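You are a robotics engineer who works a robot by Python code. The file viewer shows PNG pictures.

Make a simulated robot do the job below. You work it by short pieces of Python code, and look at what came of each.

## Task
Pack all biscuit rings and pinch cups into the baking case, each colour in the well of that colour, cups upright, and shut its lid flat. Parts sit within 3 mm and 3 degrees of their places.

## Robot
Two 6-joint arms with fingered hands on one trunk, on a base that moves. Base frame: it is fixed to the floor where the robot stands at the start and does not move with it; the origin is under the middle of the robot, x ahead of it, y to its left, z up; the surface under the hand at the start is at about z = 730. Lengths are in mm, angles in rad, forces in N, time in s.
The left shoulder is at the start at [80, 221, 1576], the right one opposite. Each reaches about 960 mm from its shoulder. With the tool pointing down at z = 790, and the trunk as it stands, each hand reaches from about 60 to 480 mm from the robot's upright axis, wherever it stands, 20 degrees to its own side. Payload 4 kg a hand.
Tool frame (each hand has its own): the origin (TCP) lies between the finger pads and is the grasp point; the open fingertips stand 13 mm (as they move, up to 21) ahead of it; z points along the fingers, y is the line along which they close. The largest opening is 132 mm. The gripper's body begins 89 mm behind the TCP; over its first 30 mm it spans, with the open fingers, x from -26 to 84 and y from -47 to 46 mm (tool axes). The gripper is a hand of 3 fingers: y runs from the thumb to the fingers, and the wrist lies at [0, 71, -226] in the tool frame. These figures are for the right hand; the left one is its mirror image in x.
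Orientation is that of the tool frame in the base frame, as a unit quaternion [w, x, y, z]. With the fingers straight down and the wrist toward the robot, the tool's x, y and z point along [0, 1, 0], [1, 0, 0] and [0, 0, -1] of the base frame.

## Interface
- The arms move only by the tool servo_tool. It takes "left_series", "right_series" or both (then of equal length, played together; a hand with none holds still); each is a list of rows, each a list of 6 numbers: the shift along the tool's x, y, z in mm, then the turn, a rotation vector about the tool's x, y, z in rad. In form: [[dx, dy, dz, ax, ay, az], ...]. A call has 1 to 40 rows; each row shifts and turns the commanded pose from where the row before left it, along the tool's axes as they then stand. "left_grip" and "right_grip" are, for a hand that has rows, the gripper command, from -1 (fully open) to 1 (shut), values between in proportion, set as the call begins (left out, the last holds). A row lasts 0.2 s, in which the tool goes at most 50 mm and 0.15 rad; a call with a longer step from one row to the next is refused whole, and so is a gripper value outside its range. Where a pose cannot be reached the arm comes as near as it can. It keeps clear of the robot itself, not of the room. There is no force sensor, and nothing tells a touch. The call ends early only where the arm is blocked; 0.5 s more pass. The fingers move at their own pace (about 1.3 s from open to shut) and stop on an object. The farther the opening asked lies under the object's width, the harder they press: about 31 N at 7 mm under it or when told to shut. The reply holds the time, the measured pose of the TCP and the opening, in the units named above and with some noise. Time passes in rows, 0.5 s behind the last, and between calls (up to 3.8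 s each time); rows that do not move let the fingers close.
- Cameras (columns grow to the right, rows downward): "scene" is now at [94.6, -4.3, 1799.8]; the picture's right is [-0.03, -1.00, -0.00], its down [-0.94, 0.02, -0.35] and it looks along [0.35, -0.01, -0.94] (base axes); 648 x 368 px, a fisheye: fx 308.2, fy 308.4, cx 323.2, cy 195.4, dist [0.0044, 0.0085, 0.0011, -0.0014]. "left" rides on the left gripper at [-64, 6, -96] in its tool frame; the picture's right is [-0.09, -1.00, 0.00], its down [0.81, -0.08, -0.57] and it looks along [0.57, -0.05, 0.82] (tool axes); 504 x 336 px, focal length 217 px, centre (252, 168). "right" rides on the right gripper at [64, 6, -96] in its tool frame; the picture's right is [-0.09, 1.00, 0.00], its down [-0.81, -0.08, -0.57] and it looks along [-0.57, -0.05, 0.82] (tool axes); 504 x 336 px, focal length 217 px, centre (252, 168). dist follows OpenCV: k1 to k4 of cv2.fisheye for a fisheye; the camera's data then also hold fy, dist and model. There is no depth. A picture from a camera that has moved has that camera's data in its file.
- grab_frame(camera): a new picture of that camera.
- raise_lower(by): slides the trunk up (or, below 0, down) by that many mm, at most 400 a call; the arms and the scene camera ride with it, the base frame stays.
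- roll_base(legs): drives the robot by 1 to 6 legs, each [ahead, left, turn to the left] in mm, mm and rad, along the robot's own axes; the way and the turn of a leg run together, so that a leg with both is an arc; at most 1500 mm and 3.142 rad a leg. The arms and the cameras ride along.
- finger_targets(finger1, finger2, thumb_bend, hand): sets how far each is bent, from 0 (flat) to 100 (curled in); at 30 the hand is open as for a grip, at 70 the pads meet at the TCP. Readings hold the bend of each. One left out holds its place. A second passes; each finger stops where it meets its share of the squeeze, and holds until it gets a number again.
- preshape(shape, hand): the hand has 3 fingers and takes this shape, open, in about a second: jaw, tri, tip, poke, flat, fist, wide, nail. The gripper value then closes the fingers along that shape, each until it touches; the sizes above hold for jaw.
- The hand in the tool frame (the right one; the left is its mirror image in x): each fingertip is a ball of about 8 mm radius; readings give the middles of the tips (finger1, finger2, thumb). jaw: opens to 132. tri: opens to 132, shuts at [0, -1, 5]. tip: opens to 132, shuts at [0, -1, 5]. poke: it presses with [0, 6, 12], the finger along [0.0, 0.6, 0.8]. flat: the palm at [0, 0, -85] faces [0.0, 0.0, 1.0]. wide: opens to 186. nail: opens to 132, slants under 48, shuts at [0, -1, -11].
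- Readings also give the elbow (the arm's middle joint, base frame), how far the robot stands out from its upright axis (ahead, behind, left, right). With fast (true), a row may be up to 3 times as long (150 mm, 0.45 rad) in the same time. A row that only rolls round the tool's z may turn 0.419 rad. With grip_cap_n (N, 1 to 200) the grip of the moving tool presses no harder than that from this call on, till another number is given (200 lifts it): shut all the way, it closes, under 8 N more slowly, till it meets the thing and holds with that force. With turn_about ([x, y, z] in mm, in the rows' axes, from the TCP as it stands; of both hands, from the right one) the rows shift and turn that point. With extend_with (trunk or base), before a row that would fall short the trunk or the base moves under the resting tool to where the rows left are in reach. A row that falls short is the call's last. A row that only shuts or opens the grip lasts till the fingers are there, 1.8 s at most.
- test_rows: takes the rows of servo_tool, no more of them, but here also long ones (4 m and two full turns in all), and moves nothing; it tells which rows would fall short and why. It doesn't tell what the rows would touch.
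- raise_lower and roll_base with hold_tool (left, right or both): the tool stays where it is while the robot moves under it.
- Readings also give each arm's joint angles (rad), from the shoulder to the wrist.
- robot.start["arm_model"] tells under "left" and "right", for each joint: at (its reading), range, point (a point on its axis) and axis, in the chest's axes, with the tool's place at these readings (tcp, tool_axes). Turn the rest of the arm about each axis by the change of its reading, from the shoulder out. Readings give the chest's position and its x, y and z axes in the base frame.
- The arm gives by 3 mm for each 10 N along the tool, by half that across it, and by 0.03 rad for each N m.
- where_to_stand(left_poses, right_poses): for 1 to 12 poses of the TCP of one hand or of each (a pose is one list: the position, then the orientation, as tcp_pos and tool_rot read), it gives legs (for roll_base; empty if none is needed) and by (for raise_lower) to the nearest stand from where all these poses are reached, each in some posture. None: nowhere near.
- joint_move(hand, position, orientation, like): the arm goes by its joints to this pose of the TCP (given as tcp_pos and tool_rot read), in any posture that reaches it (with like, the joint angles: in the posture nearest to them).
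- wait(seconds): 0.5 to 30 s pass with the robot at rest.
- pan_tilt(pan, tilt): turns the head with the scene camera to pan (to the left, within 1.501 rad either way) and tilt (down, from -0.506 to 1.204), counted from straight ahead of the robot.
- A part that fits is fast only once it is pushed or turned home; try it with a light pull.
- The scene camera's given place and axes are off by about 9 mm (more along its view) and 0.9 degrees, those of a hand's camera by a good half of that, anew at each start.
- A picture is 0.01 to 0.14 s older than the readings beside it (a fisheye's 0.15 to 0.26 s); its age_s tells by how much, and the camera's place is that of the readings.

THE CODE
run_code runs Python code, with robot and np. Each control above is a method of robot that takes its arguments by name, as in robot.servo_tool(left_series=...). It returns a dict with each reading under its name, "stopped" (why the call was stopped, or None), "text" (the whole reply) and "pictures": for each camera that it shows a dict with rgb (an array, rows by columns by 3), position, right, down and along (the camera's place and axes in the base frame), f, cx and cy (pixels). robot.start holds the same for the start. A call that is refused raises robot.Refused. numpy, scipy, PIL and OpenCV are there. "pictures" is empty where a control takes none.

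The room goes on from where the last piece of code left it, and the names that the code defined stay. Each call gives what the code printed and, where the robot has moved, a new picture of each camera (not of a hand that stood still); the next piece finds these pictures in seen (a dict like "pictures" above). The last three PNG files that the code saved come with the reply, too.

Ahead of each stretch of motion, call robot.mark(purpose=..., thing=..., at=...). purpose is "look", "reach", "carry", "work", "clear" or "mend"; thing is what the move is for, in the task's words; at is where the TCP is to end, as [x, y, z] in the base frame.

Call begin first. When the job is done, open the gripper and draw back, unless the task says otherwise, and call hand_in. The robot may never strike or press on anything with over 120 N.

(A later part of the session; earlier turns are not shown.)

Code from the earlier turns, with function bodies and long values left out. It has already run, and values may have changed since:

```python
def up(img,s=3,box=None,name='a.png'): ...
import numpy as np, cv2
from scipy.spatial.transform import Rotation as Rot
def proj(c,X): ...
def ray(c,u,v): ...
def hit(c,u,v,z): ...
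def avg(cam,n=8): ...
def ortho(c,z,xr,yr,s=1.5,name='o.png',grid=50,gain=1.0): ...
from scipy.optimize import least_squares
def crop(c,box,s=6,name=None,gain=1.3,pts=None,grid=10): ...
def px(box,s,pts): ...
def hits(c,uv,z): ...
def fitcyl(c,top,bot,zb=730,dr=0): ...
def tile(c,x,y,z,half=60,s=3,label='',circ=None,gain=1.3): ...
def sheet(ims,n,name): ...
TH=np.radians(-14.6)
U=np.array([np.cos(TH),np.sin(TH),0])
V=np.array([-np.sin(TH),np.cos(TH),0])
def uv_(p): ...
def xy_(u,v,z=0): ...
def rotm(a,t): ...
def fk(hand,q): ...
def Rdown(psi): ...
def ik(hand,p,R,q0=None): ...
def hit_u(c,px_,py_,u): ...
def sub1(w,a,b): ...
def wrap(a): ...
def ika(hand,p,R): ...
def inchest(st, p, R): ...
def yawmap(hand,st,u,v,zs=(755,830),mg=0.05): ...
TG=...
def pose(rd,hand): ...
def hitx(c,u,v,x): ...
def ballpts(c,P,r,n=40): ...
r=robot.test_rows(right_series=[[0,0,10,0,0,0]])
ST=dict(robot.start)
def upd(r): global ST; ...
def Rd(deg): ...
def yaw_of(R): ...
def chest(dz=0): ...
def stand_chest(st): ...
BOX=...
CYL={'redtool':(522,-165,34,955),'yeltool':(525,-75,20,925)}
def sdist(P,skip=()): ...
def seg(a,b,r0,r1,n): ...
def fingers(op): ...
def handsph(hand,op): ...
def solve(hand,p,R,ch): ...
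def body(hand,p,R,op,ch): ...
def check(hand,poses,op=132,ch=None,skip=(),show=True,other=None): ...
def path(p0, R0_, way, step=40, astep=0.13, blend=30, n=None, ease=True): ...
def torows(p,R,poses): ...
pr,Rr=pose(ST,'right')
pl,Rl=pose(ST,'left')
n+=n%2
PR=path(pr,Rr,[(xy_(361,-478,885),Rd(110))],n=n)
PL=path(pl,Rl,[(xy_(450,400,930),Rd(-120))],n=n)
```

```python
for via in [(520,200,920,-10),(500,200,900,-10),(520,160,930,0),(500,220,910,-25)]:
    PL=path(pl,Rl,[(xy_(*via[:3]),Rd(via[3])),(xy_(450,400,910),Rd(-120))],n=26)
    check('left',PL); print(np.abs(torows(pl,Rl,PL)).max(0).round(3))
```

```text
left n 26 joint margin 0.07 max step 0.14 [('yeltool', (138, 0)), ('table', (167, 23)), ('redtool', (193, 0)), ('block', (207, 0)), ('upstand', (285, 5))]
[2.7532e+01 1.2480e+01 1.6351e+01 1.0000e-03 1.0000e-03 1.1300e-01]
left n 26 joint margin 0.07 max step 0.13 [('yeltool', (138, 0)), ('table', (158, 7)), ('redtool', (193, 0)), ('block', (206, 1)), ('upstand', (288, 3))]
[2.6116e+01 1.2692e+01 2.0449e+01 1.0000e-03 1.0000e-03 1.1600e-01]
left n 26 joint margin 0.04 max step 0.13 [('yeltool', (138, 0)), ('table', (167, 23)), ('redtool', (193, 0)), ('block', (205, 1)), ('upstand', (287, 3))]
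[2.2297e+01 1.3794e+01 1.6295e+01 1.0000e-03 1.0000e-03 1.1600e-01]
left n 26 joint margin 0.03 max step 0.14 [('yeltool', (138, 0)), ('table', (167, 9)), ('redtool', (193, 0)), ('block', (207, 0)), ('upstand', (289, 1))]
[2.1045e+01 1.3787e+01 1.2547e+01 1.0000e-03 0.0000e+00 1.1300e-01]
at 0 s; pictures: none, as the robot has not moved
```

```python
VIEWS=[]
def snap(hand,n=6,tag=''):
    c=avg(hand,n); c['hand']=hand; c['tag']=tag; c['tcp']=pose(ST,hand); c['tips']=np.array(ST[hand+'_fingertips']); c['op']=ST[hand+'_opening']; c['base']=list(ST['robot x, y, heading'])
    VIEWS.append(c); p,R=c['tcp']
    print('view',len(VIEWS)-1,hand,tag,'tcp',uv_(p),'yaw %.1f'%yaw_of(R),'tilt',np.round(R[:2,2],4),'op',c['op'],'cam in tool',(R.T@(c['position']-p)).round(1))
    return c
snap('right',tag='start'); snap('left',tag='start')
def gripval(op): return float(np.clip(1-2*op/132.,-1,1))
PR=path(pr,Rr,[(xy_(361,-478,885),Rd(110))],n=26)
PL=path(pl,Rl,[(xy_(520,200,920),Rd(-10)),(xy_(450,400,910),Rd(-120))],n=26)
rR=torows(pr,Rr,PR); rL=torows(pl,Rl,PL)
print(robot.test_rows(right_series=rR,left_series=rL)['text'].split('\n')[0])
robot.mark(purpose='reach',thing='largest blue pinch cup',at=[float(x) for x in PR[-1][0]])
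r=upd(robot.servo_tool(right_series=rR[:13],left_series=rL[:13],right_grip=gripval(108)))
print(r['text'])
snap('right',tag='mid'); snap('left',tag='mid')
r=upd(robot.servo_tool(right_series=rR[13:],left_series=rL[13:]))
print(r['text'])
snap('right',tag='overB1'); snap('left',tag='park')
print(PR[-1][0],PL[-1][0])
S1_=avg('scene')
sheet([VIEWS[2]['rgb'],VIEWS[3]['rgb']],2,'a.png')
```

```text
view 0 right start tcp [ 548.1 -401.9  941.9] yaw 14.6 tilt [-0.0028  0.    ] op 131.9 cam in tool [ 64.9   6.6 -94.4]
view 1 left start tcp [555.   89.9 986.4] yaw 14.6 tilt [-0.0028  0.0028] op 131.8 cam in tool [-61.6   6.2 -96.4]
every row is in reach
clock: 4.0
left_tcp_pos: [546.0, 145.6, 916.2]
left_tool_rot: [0.0, 0.98, 0.198, 0.0]
left_opening: 131.8
left_shape: jaw
left_bend: [30.0, 30.0, 30.0]
left_fingertips: [[-11.7, 74.1, 5.0], [11.9, 74.1, 4.6], [0.0, -76.1, 3.2]]
left_joint angles: [-0.276, 0.4, 0.0, 0.983, -0.545, -1.822, -0.913]
left_elbow: [254.2, 173.1, 1242.7]
right_tcp_pos: [329.1, -540.5, 914.7]
right_tool_rot: [0.0, 0.359, 0.933, 0.001]
right_opening: 107.5
right_shape: jaw
right_bend: [38.0, 38.0, 38.0]
right_fingertips: [[11.9, 61.3, 6.4], [-12.2, 60.9, 5.2], [0.5, -62.2, 4.4]]
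right_joint angles: [0.737, 0.051, 0.0, 1.45, -0.696, -1.515, -1.524]
right_elbow: [121.5, -260.2, 1202.5]
left joints allow a turn about the tool's z of: [1.92, -4.014]
right joints allow a turn about the tool's z of: [0.873, -1.222]
trunk travel left (down, up): [-828.0, 12.0]
robot x, y, heading: [0.7, -0.2, 0.002]
stands out: [631.0, 290.0, 308.0, 604.0]
chest position: [3.4, -1.2, 1575.3]
chest axes: [[1.0, 0.0, -0.0021], [0.0, 1.0, 0.0008], [0.0021, -0.0008, 1.0]]
head pan, tilt: [-0.026, 1.213]
view 2 right mid tcp [ 454.7 -440.1  914.7] yaw 62.5 tilt [0.0007 0.0019] op 107.5 cam in tool [ 65.5   7.1 -94.5]
view 3 left mid tcp [491.7 278.5 916.2] yaw -52.6 tilt [0. 0.] op 131.8 cam in tool [-62.9   4.2 -95.8]
clock: 7.4
left_tcp_pos: [534.0, 276.2, 910.4]
left_tool_rot: [0.0, 0.926, -0.379, 0.002]
left_opening: 131.8
left_shape: jaw
left_bend: [30.0, 30.0, 30.0]
left_fingertips: [[-11.7, 74.1, 5.0], [11.9, 74.1, 4.6], [0.0, -76.1, 3.2]]
left_joint angles: [0.017, 0.075, 0.0, 1.407, -0.555, -1.018, -2.178]
left_elbow: [142.9, 224.6, 1205.3]
right_tcp_pos: [229.7, -552.2, 885.5]
right_tool_rot: [0.0, -0.048, 0.999, 0.0]
right_opening: 107.5
right_shape: jaw
right_bend: [38.0, 38.0, 38.0]
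right_fingertips: [[11.9, 61.3, 6.4], [-12.2, 60.9, 5.2], [0.5, -62.2, 4.4]]
right_joint angles: [1.077, -0.199, 0.0, 1.618, -0.356, -0.792, -2.573]
right_elbow: [63.3, -190.1, 1199.3]
left joints allow a turn about the tool's z of: [0.524, -5.411]
right joints allow a turn about the tool's z of: [2.269, -0.175]
trunk travel left (down, up): [-828.0, 12.0]
robot x, y, heading: [0.7, -0.2, 0.002]
stands out: [602.0, 290.0, 345.0, 630.0]
chest position: [1.6, -1.5, 1575.3]
chest axes: [[1.0, 0.0, -0.0014], [0.0, 1.0, 0.0003], [0.0014, -0.0003, 1.0]]
head pan, tilt: [-0.026, 1.213]
view 4 right overB1 tcp [ 361.5 -476.5  885.5] yaw 110.1 tilt [0. 0.] op 107.5 cam in tool [ 65.7   8.2 -95.6]
view 5 left park tcp [447.1 401.9 910.4] yaw -119.9 tilt [ 0.0037 -0.0015] op 131.8 cam in tool [-64.2   4.3 -95.2]
[ 228.8538573  -553.56202182  885.        ] [536.29687001 273.65245698 910.        ]
at 7 s; pictures: scene, right, left, a.png
```

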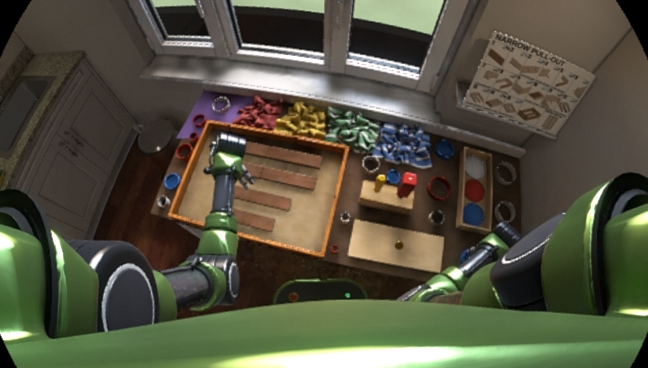

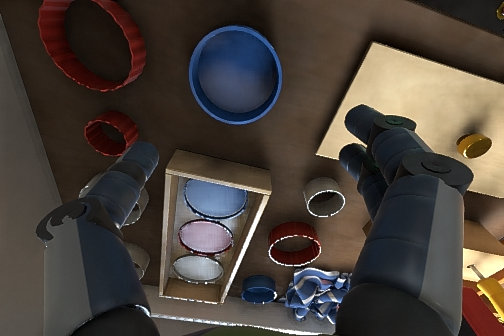

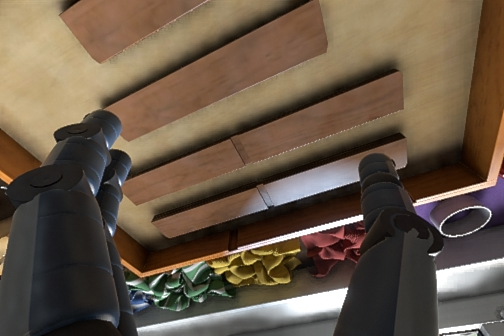

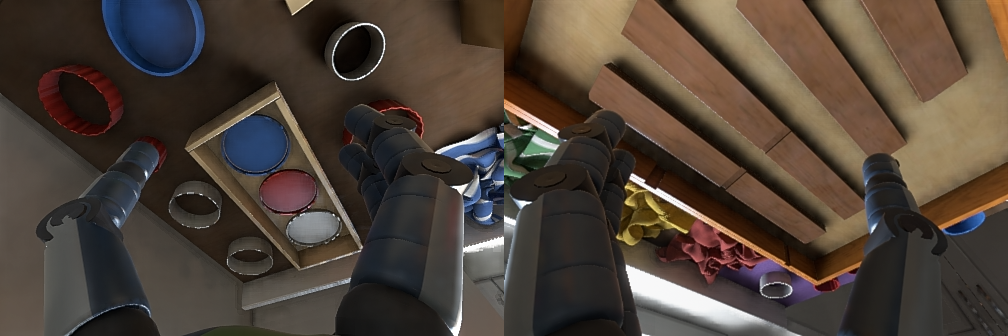

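```python
robot.mark(purpose='reach',thing='largest blue pinch cup',at=[float(x) for x in PR[-1][0]])
r=upd(robot.raise_lower(by=-280,hold_tool='both'))
print(r['text'])
snap('right',tag='overB1 low'); snap('left',tag='park low')
S2_=avg('scene'); print(S2_['position'],S2_['along'])
crop(S2_,(0,0,648,368),2,'c2.png',gain=1.6,grid=20)
ortho(S2_,745,(100,950),(-900,0),1.5,'o1.png',gain=1.3)
ortho(S2_,745,(250,1050),(-100,750),1.5,'o2.png',gain=1.3)
```

```text
clock: 12.0
left_tcp_pos: [533.9, 276.3, 910.9]
left_tool_rot: [0.0, 0.926, -0.379, 0.002]
left_opening: 131.8
left_shape: jaw
left_bend: [30.0, 30.0, 30.0]
left_fingertips: [[-11.7, 74.1, 5.0], [11.9, 74.1, 4.6], [0.0, -76.1, 3.2]]
left_joint angles: [0.016, 0.223, 0.0, 2.065, -0.471, -1.73, -2.573]
left_elbow: [200.5, 224.1, 943.9]
right_tcp_pos: [229.2, -553.3, 886.7]
right_tool_rot: [0.0, -0.048, 0.999, -0.001]
right_opening: 107.5
right_shape: jaw
right_bend: [38.0, 38.0, 38.0]
right_fingertips: [[11.9, 61.3, 6.4], [-12.2, 60.9, 5.2], [0.5, -62.2, 4.4]]
right_joint angles: [1.079, -0.075, 0.0, 2.346, -0.25, -1.609, -2.84]
right_elbow: [83.0, -230.0, 921.7]
trunk travel left (down, up): [-548.0, 292.0]
robot x, y, heading: [0.7, -0.2, 0.002]
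stands out: [602.0, 290.0, 344.0, 631.0]
chest position: [2.2, -0.1, 1298.2]
chest axes: [[1.0, 0.0, -0.0017], [0.0, 1.0, 0.0005], [0.0017, -0.0005, 1.0]]
head pan, tilt: [-0.026, 1.213]
view 6 right overB1 low tcp [ 361.3 -477.7  886.7] yaw 110.1 tilt [ 0.0001 -0.002 ] op 107.5 cam in tool [ 64.5   7.4 -95.8]
view 7 left park low tcp [447.  402.  910.9] yaw -119.9 tilt [ 0.0037 -0.0015] op 131.8 cam in tool [-62.8   4.1 -96.4]
[  91.9   -2.2 1522.2] [ 0.3483 -0.0086 -0.9373]
at 12 s; pictures: scene, c2.png, o1.png, o2.png
```

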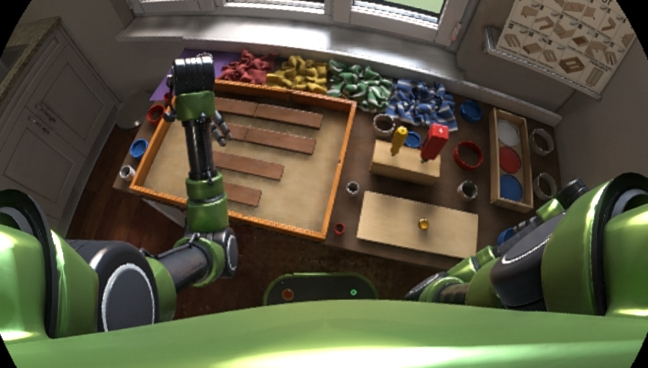

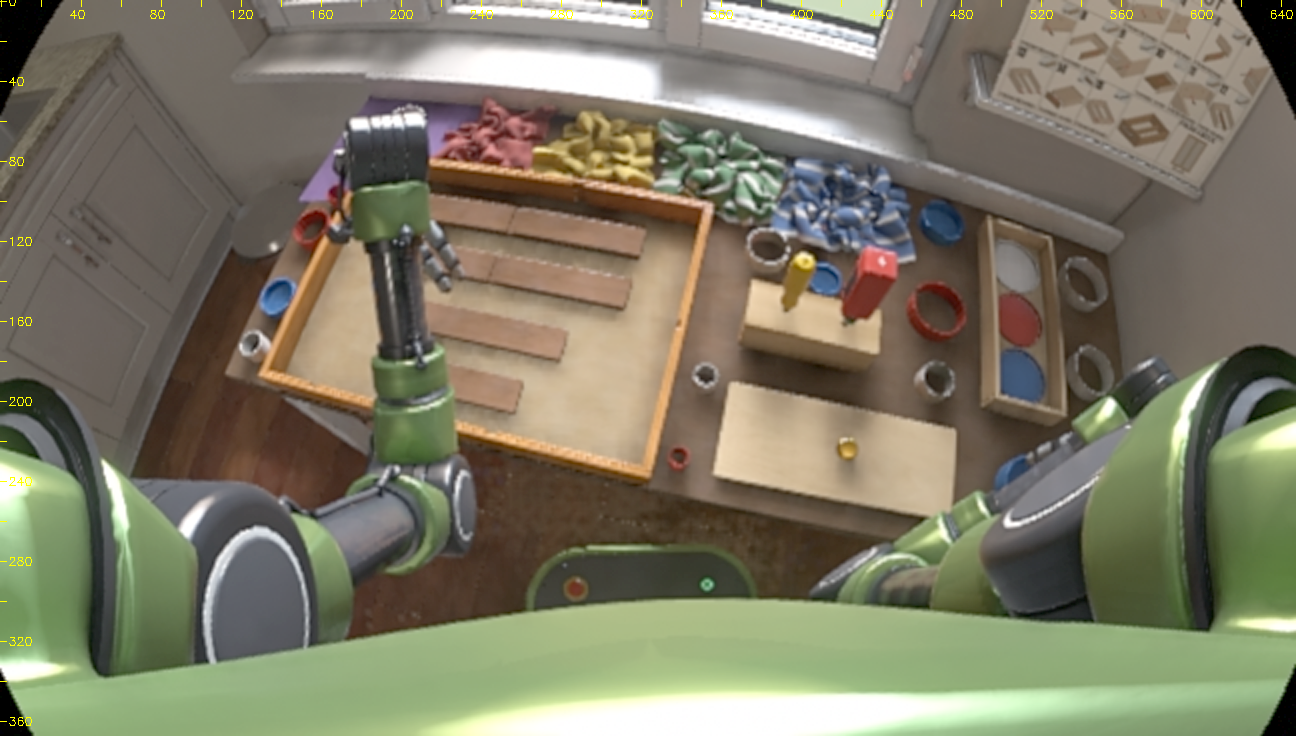

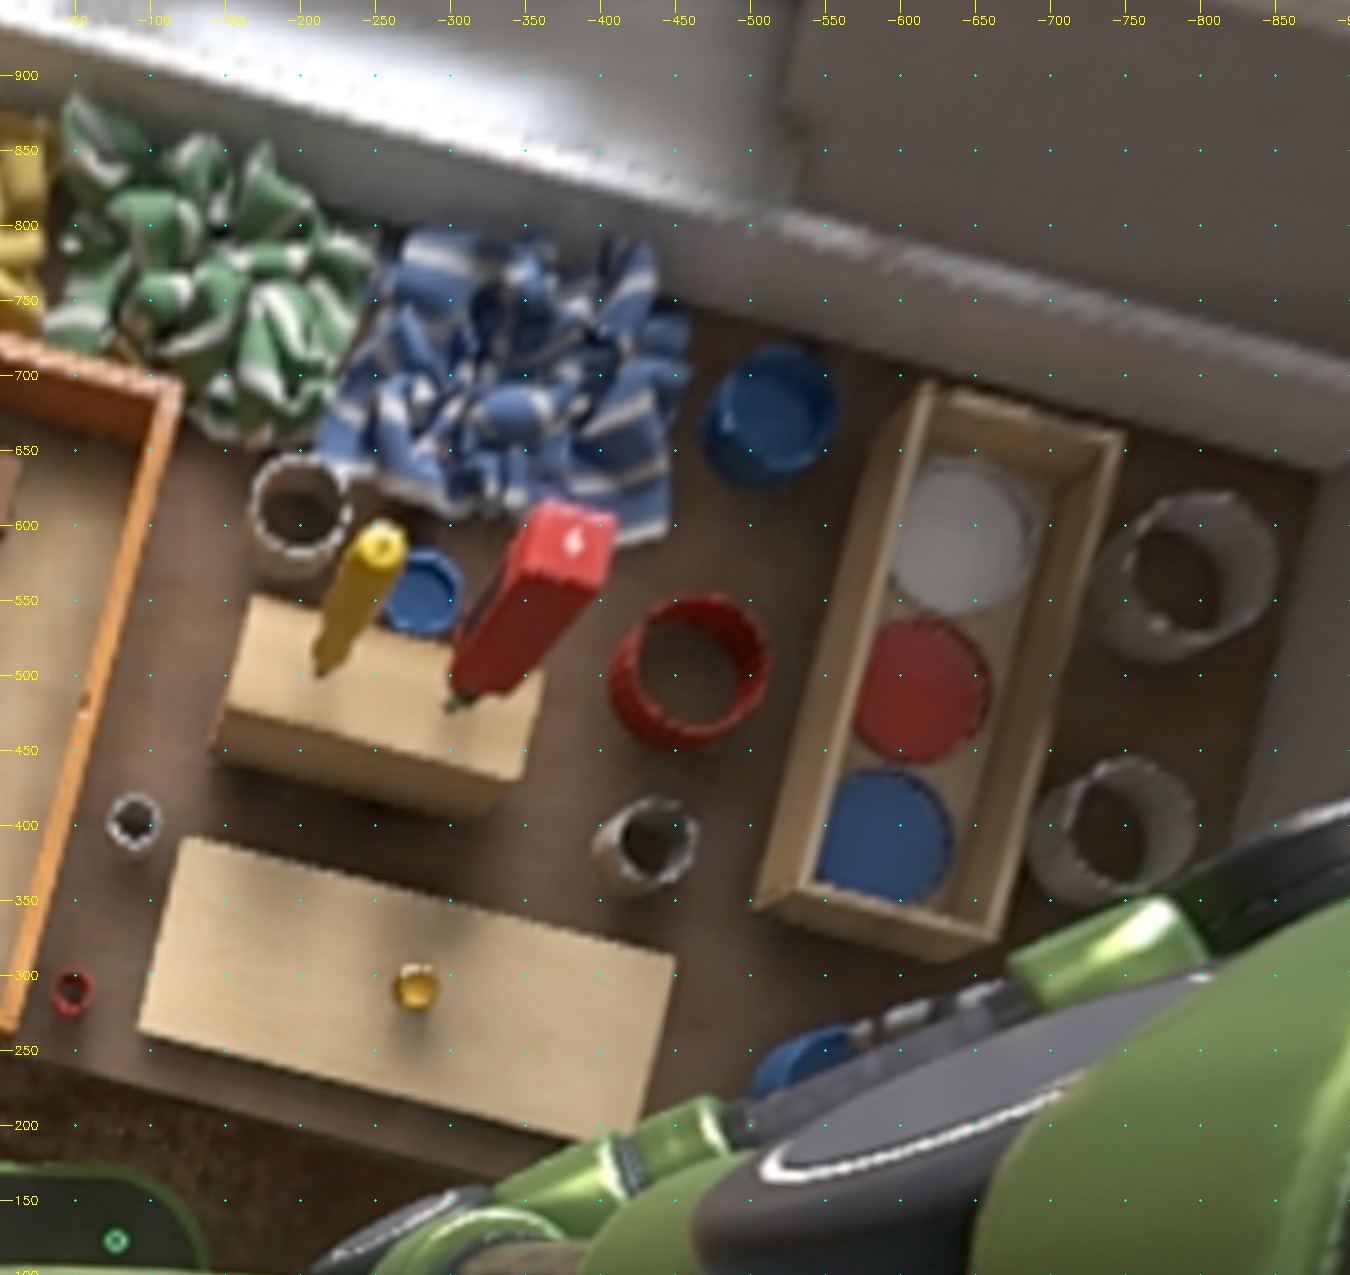

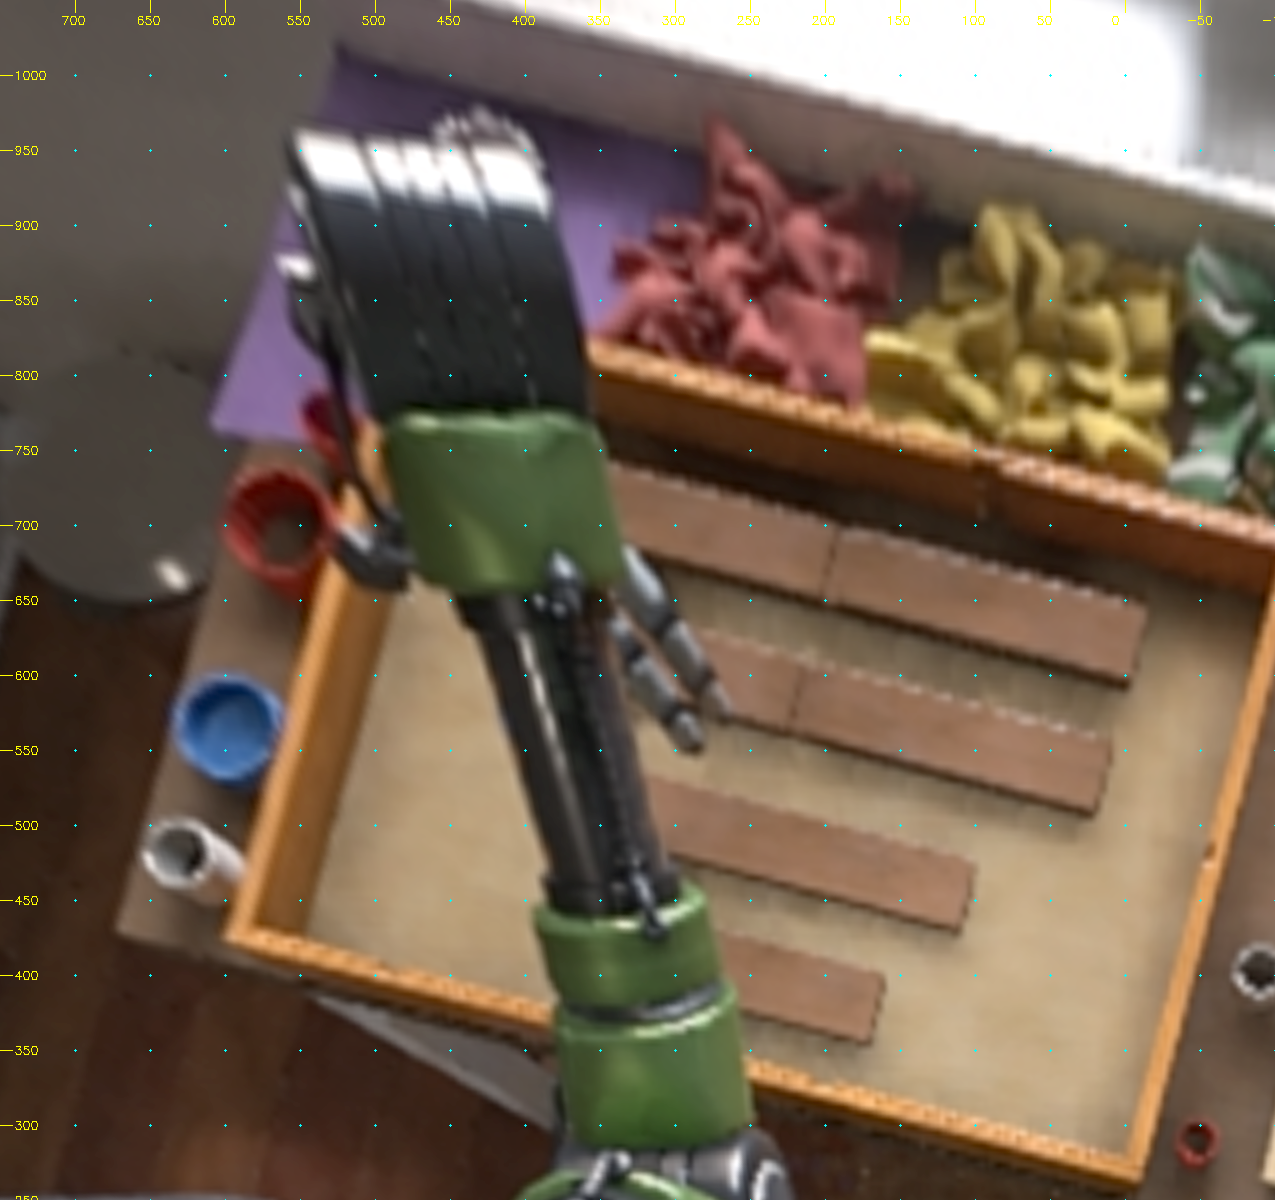

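```python
crop(VIEWS[2],(170,70,380,290),6,'c1.png',gain=1.6)
crop(VIEWS[6],(130,130,360,320),6,'c2.png',gain=1.6)
crop(VIEWS[6],(20,0,400,170),4,'c3.png',gain=1.6)
```

```text
at 12 s; pictures: c1.png, c2.png, c3.png
```

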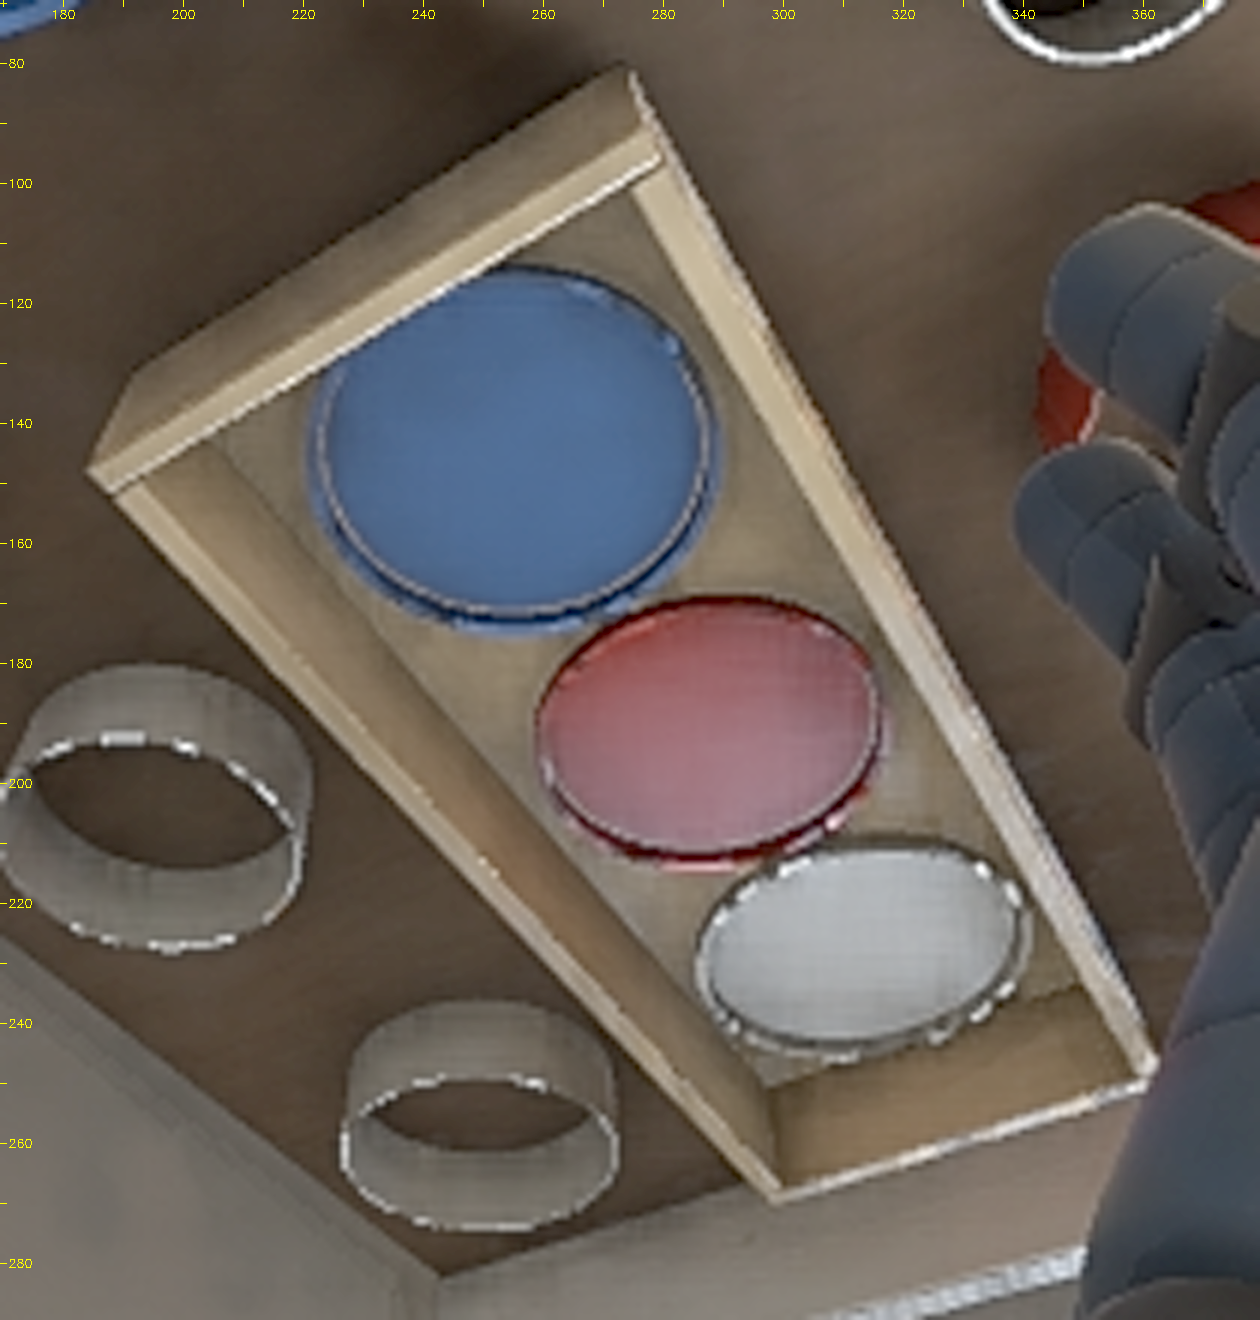

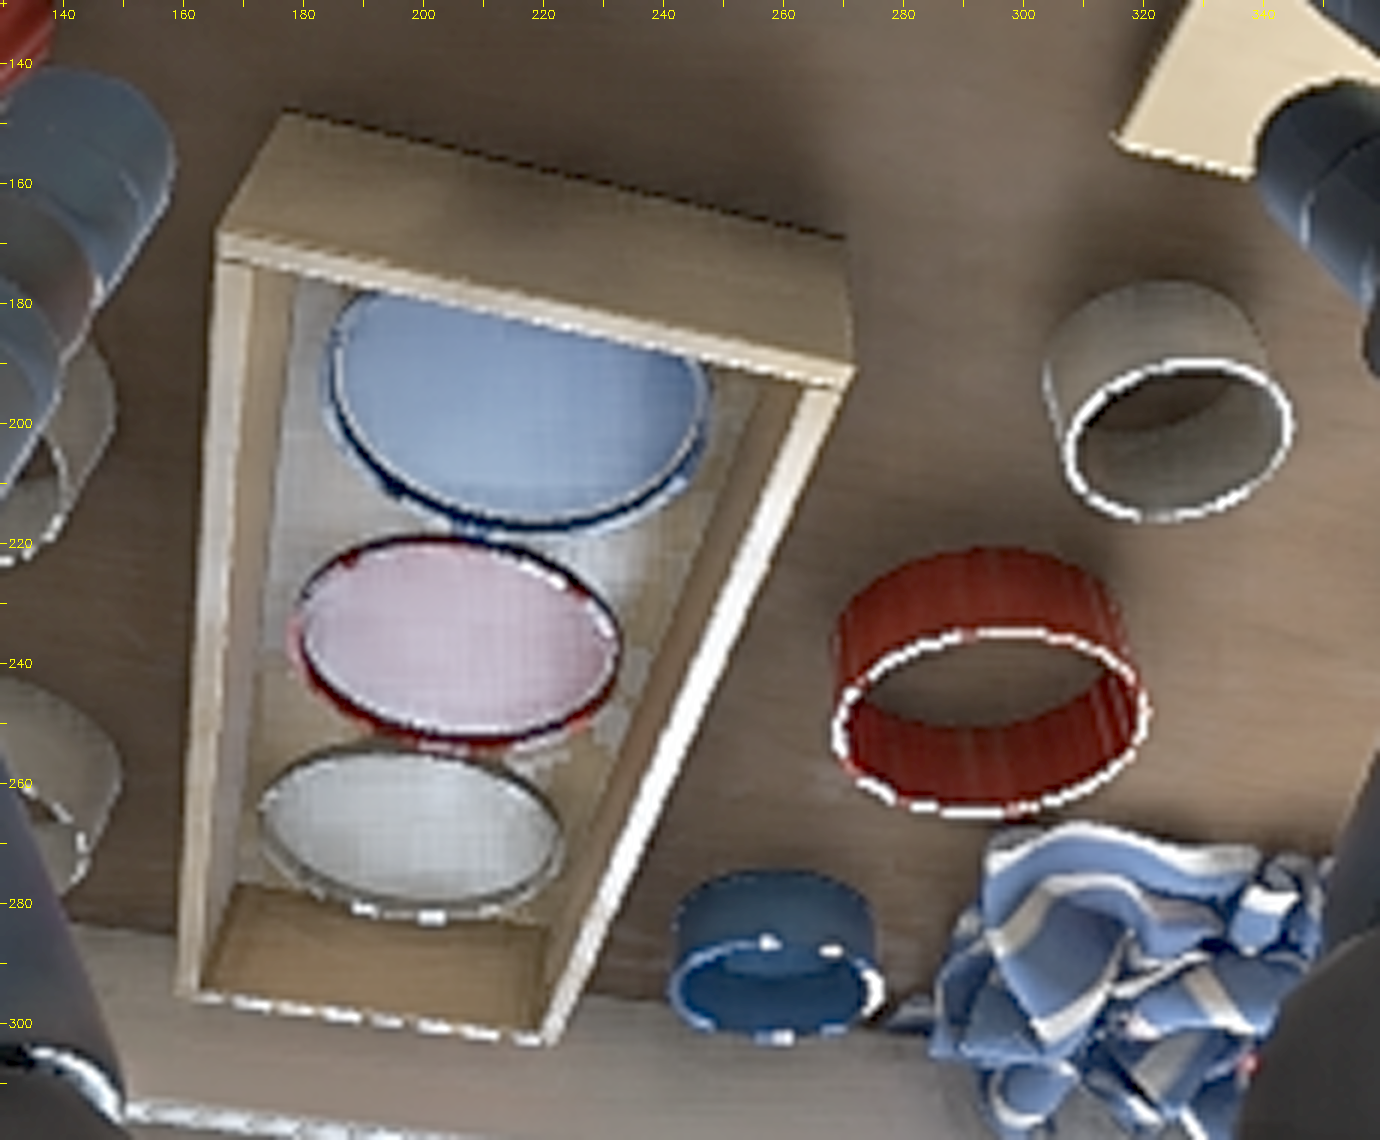

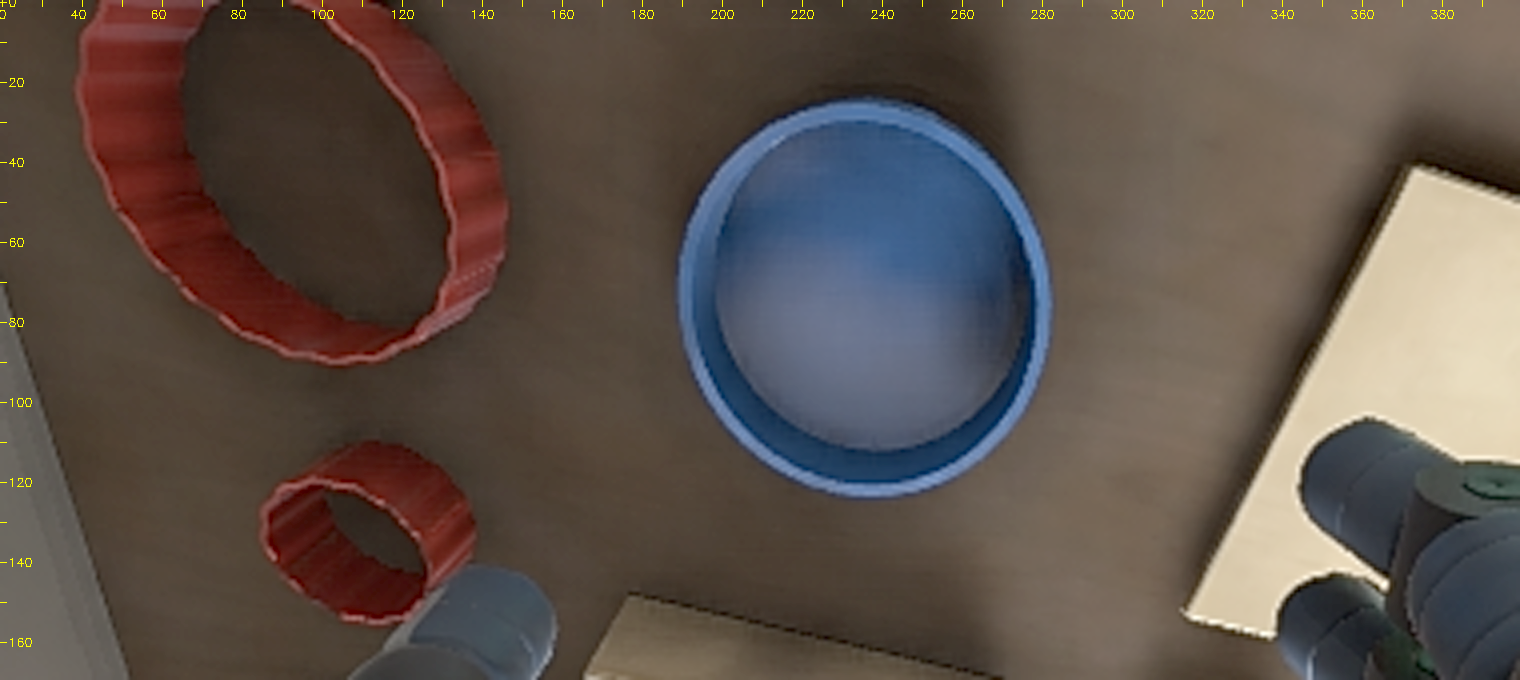

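```python
CAL={'right':np.zeros(6),'left':np.zeros(6),'scene':np.zeros(6)}
def cc(c,cal=None):
    # camera with its mount correction (shift and turn in the camera's own axes)
    cal=CAL[c.get('hand','scene')] if cal is None else cal
    M=np.stack([c['right'],c['down'],c['along']],1); u_,_,v_=np.linalg.svd(M); M=u_@v_
    d=dict(c); d['position']=c['position']+M@cal[:3]; M=M@Rot.from_rotvec(cal[3:]).as_matrix()
    d['right'],d['down'],d['along']=M.T; return d
def casept(K,nm):
    cx,cy,a,hl,hw,zt,zb,t,zf=K; su=1 if nm[0]=='F' else -1; sv=1 if nm[1]=='L' else -1
    k=t if nm[2]=='i' else 0; z={'t':zt,'b':zb,'f':zf}[nm[3]]
    e=np.array([np.cos(a),np.sin(a)]); f=np.array([-e[1],e[0]])
    return np.r_[np.array([cx,cy])+su*(hl-k)*e+sv*(hw-k)*f,z]
OBS=[]
def add(v,box,s,d):
    for k,p in d.items(): OBS.append((v,k,px(box,s,[p])[0]))
add(0,(170,60),8,{'NLot':(137,182),'NRot':(137,903),'NLob':(212,113),'NLit':(192,240),'NRit':(182,877),'NRif':(222,768)}); add(0,(330,0),6,{'FLot':(711,777)})
add(2,(170,70),6,{'NLot':(650,122),'NRot':(87,468),'NLob':(627,63),'NRob':(133,375),'NLit':(630,190),'NRit':(137,485),'FRot':(778,1204),'FRif':(772,1090),'FLif':(1087,985)})
add(6,(130,130),6,{'NRob':(287,110),'NLob':(847,238),'NRot':(217,232),'NLot':(855,370),'NRit':(252,265),'NLit':(808,388),'FRot':(176,995),'FLot':(555,1047),'FRif':(237,885),'FLif':(550,927)})
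add(0,(0,0),3,{'lidFR':(461,76)}); add(6,(130,130),6,{'lidFR':(1113,143)})
def res(x):
    out=[]
    for v,k,p in OBS:
        X=x[15:18] if k=='lidFR' else casept(x[6:15],k)
        out+=list(proj(cc(VIEWS[v],x[:6]),X)-p)
    return np.r_[out,x[:3]/5*.5,x[3:6]/0.009*.5]
x0=np.r_[np.zeros(6),500,-625,TH,168,65,774,730,7,737,320,-460,742]
r=least_squares(res,x0,x_scale='jac'); print(r.x.round(4),np.std(r.fun)); print(r.fun.round(1))
print(np.sqrt(np.diag(np.linalg.inv(r.jac.T@r.jac))).round(4)*.5)
CAL['right']=r.x[:6].copy(); KASE=r.x[6:15].copy(); print(uv_(KASE[:2]),np.degrees(KASE[2]))
def intool(c):
    p,R=c['tcp']; d=cc(c); d['position']=R.T@(d['position']-p)
    for k in ('right','down','along'): d[k]=R.T@d[k]
    return d
ct=intool(VIEWS[6]); print(ct['position'])
crop(ct,(0,60,504,336),3,'c1.png',gain=1.9,pts=[(ballpts(ct,t,8),(0,255,0)) for t in ct['tips']],grid=20)
```

```text
[ 2.969700e+00  8.612000e-01  4.920000e-01 -7.400000e-03 -1.400000e-03
 -8.700000e-03  5.031531e+02 -6.322519e+02 -2.604000e-01  1.721597e+02
  6.790350e+01  7.688999e+02  7.218141e+02  8.086900e+00  7.314770e+02
  3.194562e+02 -4.637782e+02  7.310448e+02] 0.42521196783433673
[ 0.2 -0.2  0.1  0.2 -0.4 -0.5  0.1  0.6 -0.1  0.   0.1  0.5  0.3  0.2
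 -0.5  0.7 -0.2  0.5 -0.  -0.4  0.5 -0.4 -0.1 -0.5  0.5 -0.6 -0.7  0.5
 -0.8  0.1  1.2 -1.  -0.3  0.3 -0.8  0.4  0.2 -0.4  0.  -0.5  0.8  0.6
  0.1 -0.3 -0.1  0.3  0.1 -0.1 -0.5 -0.3  0.1  0.3 -0.1 -0.1 -0.2  0.
  0.3  0.1  0.  -0.4 -0.1 -0.5]
[1.30215e+00 3.02375e+00 4.12750e+00 2.20000e-03 3.70000e-03 4.80000e-03
 1.17915e+00 9.55250e-01 5.65000e-03 1.13630e+00 4.65650e-01 5.27620e+00
 5.43050e+00 2.24350e-01 5.42845e+00 1.06465e+00 1.17160e+00 5.39730e+00]
[ 646.3 -485. ] -14.921354288847354
[ 63.21956125  10.29063297 -95.90557849]
at 12 s; pictures: c1.png
```

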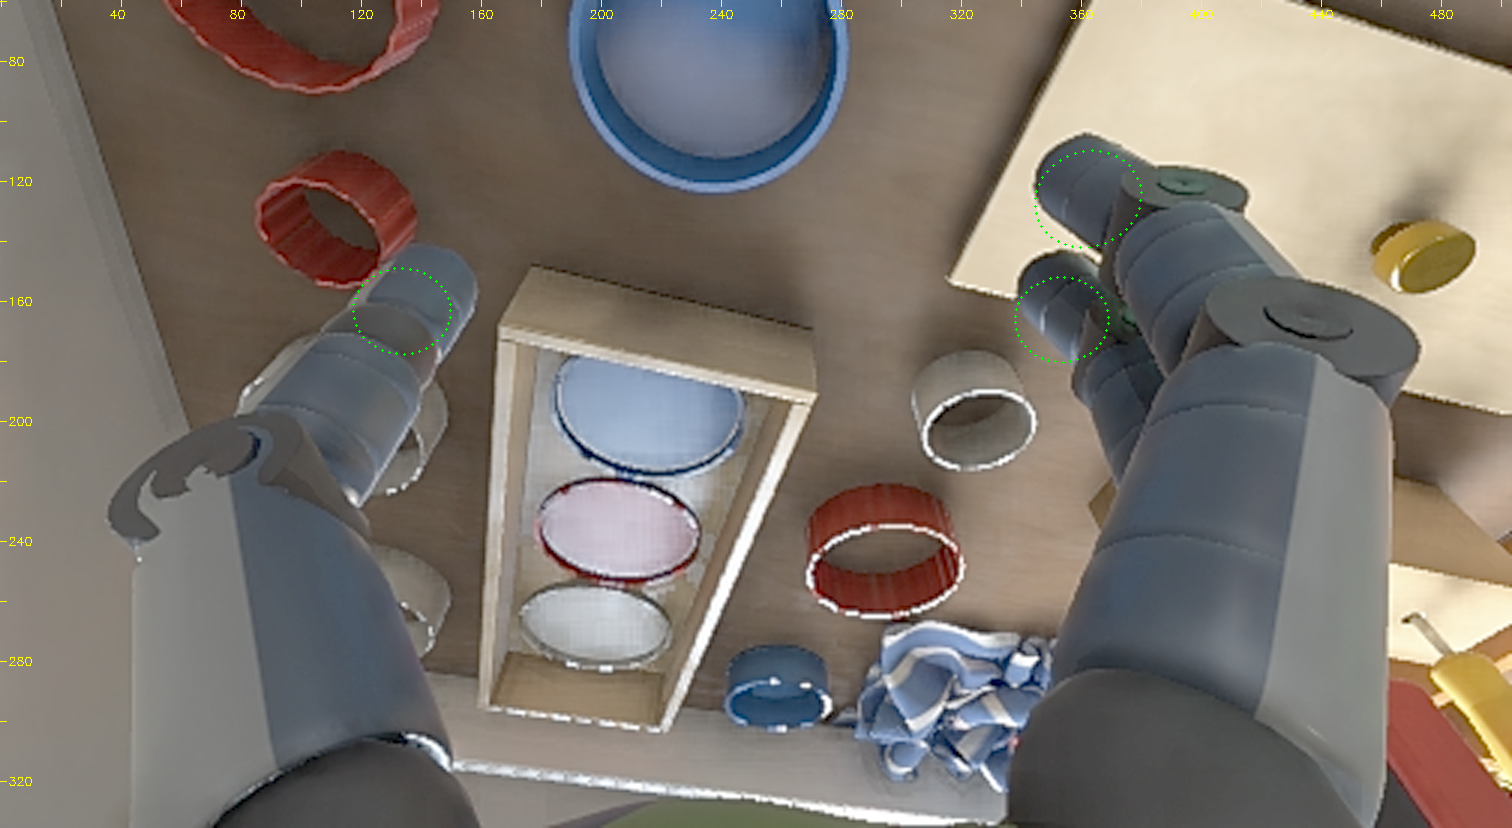

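```python
crop(VIEWS[6],(330,90,440,190),10,'c1.png',gain=2.2)
crop(VIEWS[2],(100,125,180,205),10,'c2.png',gain=2.2)
crop(VIEWS[2],(330,90,440,190),10,'c3.png',gain=2.2)
```

```text
at 12 s; pictures: c1.png, c2.png, c3.png
```

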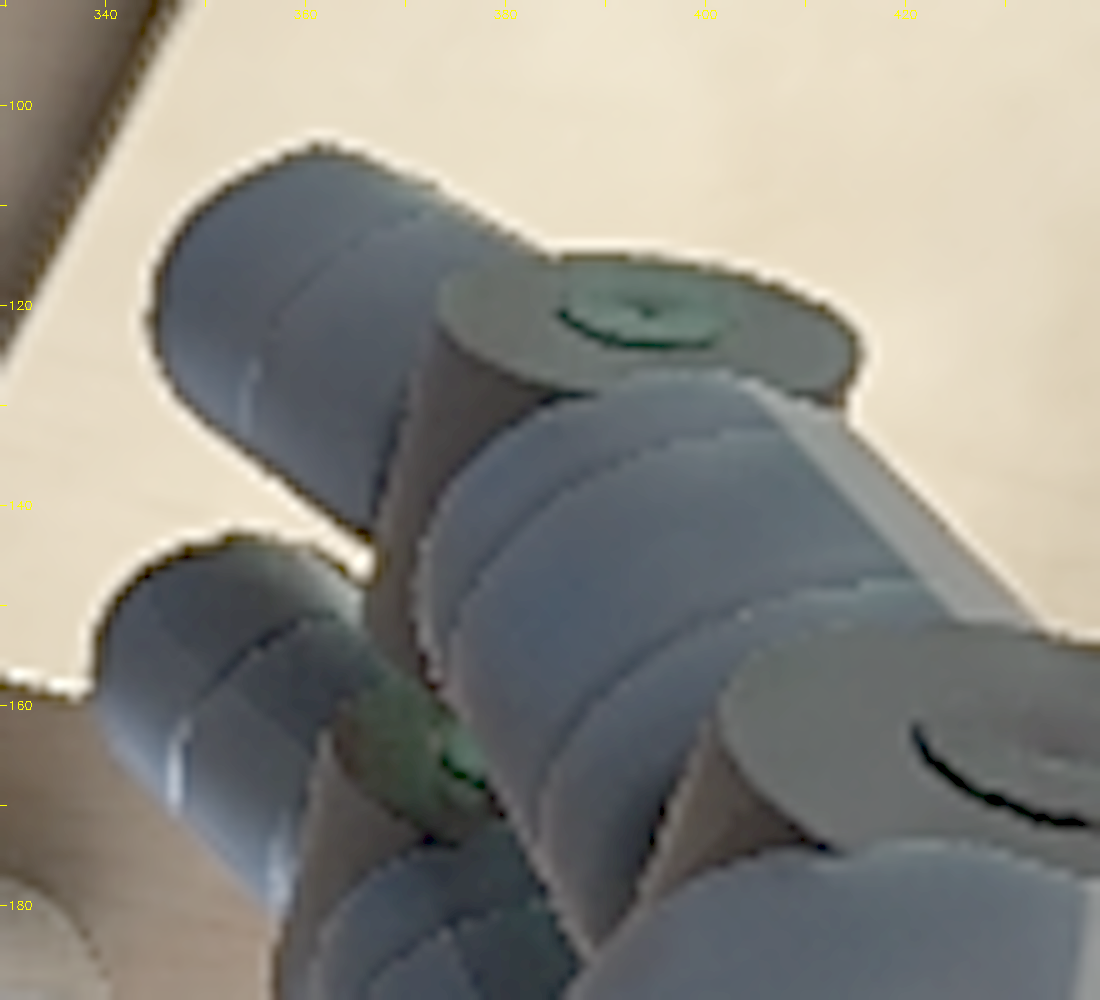

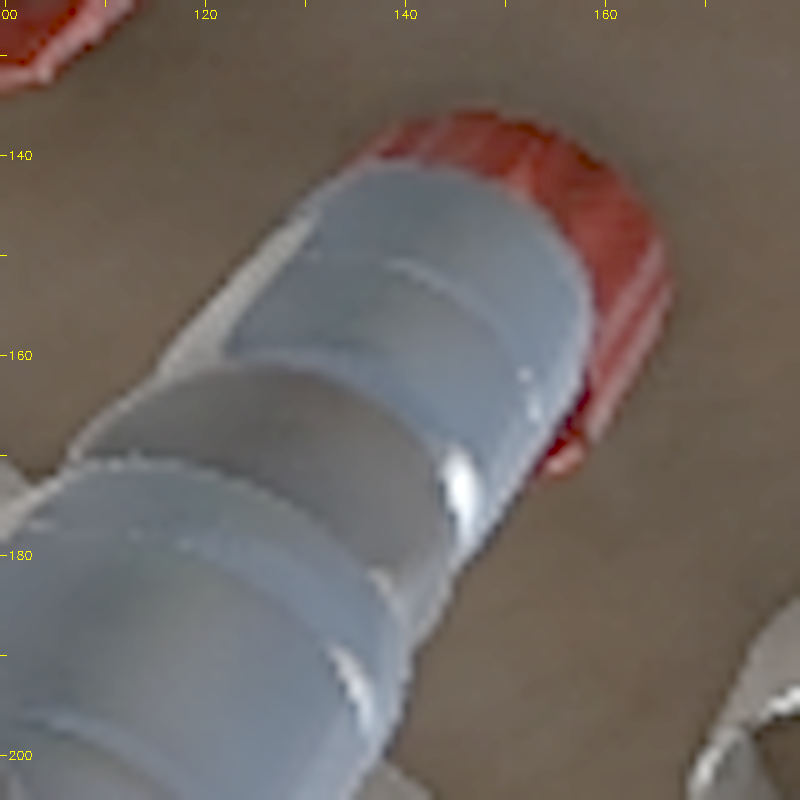

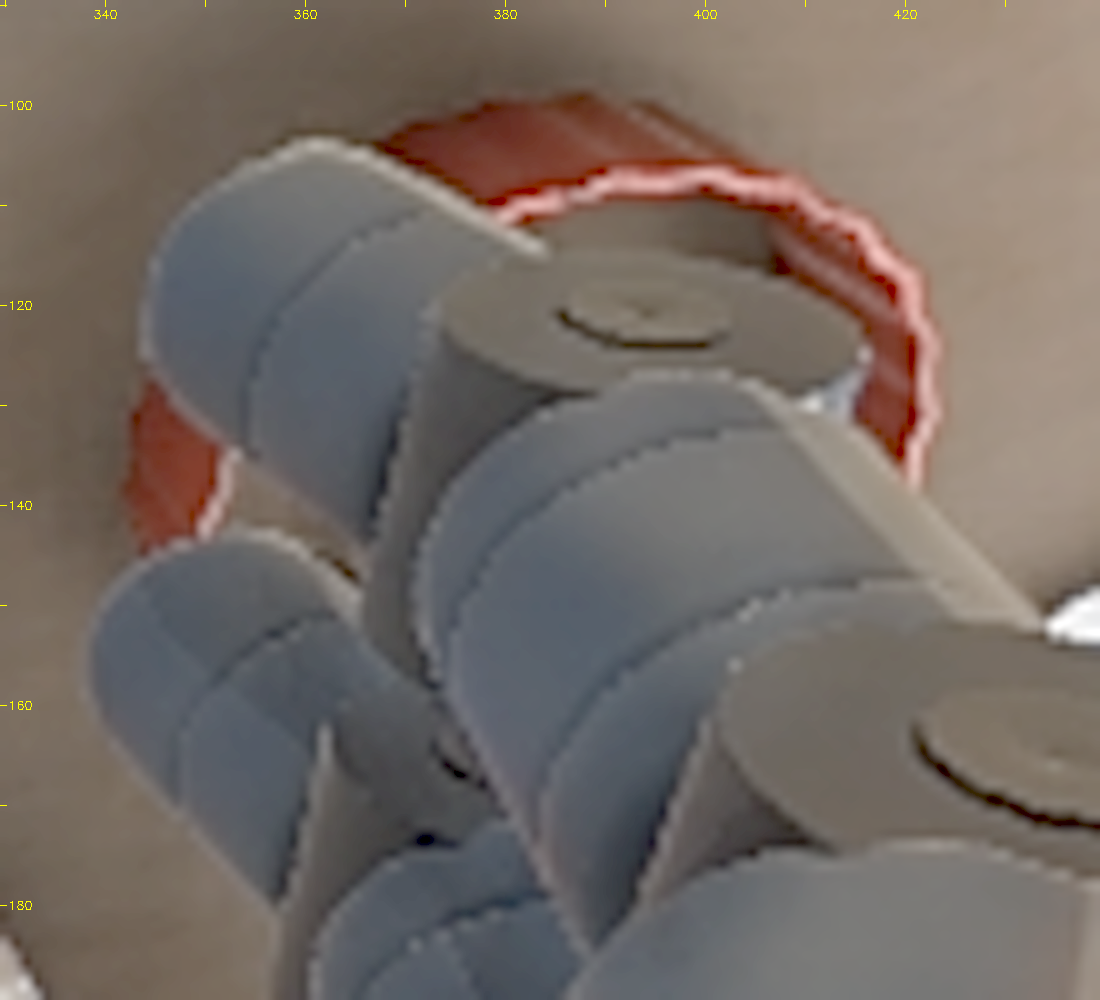

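```python
from scipy.ndimage import map_coordinates, gaussian_filter1d
TIPOBS=[(6,0,px((330,90),10,[(150,320),(165,255),(215,195),(280,158),(325,147),(170,385)])),
        (6,1,px((330,90),10,[(92,665),(110,605),(170,555),(240,537),(290,545),(105,720)])),
        (6,2,px((100,125),10,[(350,175),(410,162),(490,178),(560,230),(594,310),(585,375)]))]
def tipres(cal,obs):
    out=[]
    for v,i,pts in obs:
        c=VIEWS[v]; d=cc(c,cal); p,R=c['tcp']; X=p+R@c['tips'][i]
        for q in pts:
            rr=ray(d,*q); w=X-d['position']; out.append(np.linalg.norm(w-rr*(w@rr))-8)
    return np.array(out)
def res2(x): return np.r_[res(x),tipres(x[:6],TIPOBS)*0.3]
r=least_squares(res2,r.x,x_scale='jac'); print(r.x.round(4),np.std(r.fun)); print(tipres(r.x[:6],TIPOBS).round(1))
print(np.sqrt(np.diag(np.linalg.inv(r.jac.T@r.jac))).round(4)*.5)
CAL['right']=r.x[:6].copy(); KASE=r.x[6:15].copy()
ct=intool(VIEWS[6]); print(ct['position'])
for x in (20,22): print(x,hitx(ct,394,120.5,x).round(1),hitx(ct,435,164,x).round(1),hitx(ct,373.5,119,x).round(1),hitx(ct,415.5,124,x).round(1),hitx(ct,401.5,159,x).round(1),hitx(ct,472,175,x).round(1))
ct=intool(VIEWS[0])
for x in (20,22): print(x,hitx(ct,405.3,119.2,x).round(1),hitx(ct,426.2,162.8,x).round(1))
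```

```text
[ 6.368000e-01  5.499200e+00 -4.651200e+00 -9.200000e-03  2.900000e-03
 -1.160000e-02  5.016964e+02 -6.318992e+02 -2.559000e-01  1.709265e+02
  6.725260e+01  7.782871e+02  7.317941e+02  8.011300e+00  7.412567e+02
  3.187976e+02 -4.656130e+02  7.407907e+02] 0.4127015822903083
[-0.3 -0.5 -0.7 -0.6 -0.3 -0.1 -0.6  0.1  0.5  0.9  1.  -1.2  0.1  0.2
  0.3  0.7  1.3  1.7]
[0.7868  0.6255  1.2062  0.00205 0.0026  0.0038  0.81845 0.7594  0.0042
 0.78515 0.29915 1.3028  1.53095 0.2185  1.6099  0.8588  0.73395 1.5714 ]
[  62.60666464    7.88359474 -102.77845208]
20 [ 20.   65.5 -14.8] [ 20.   61.1 -47.3] [ 20.   58.2 -11.8] [ 20.   71.7 -19.5] [ 20.   53.1 -43.5] [ 20.   67.2 -53.5]
22 [ 22.   62.8 -19. ] [ 22.   58.6 -49.9] [ 22.   55.8 -16.1] [ 22.   68.7 -23.4] [ 22.   51.  -46.3] [ 22.   64.4 -55.8]
20 [ 20.   70.6 -11.7] [ 20.   58.9 -44.3]
22 [ 22.   67.6 -15.9] [ 22.   56.5 -46.9]
at 12 s; pictures: none, as the robot has not moved
```

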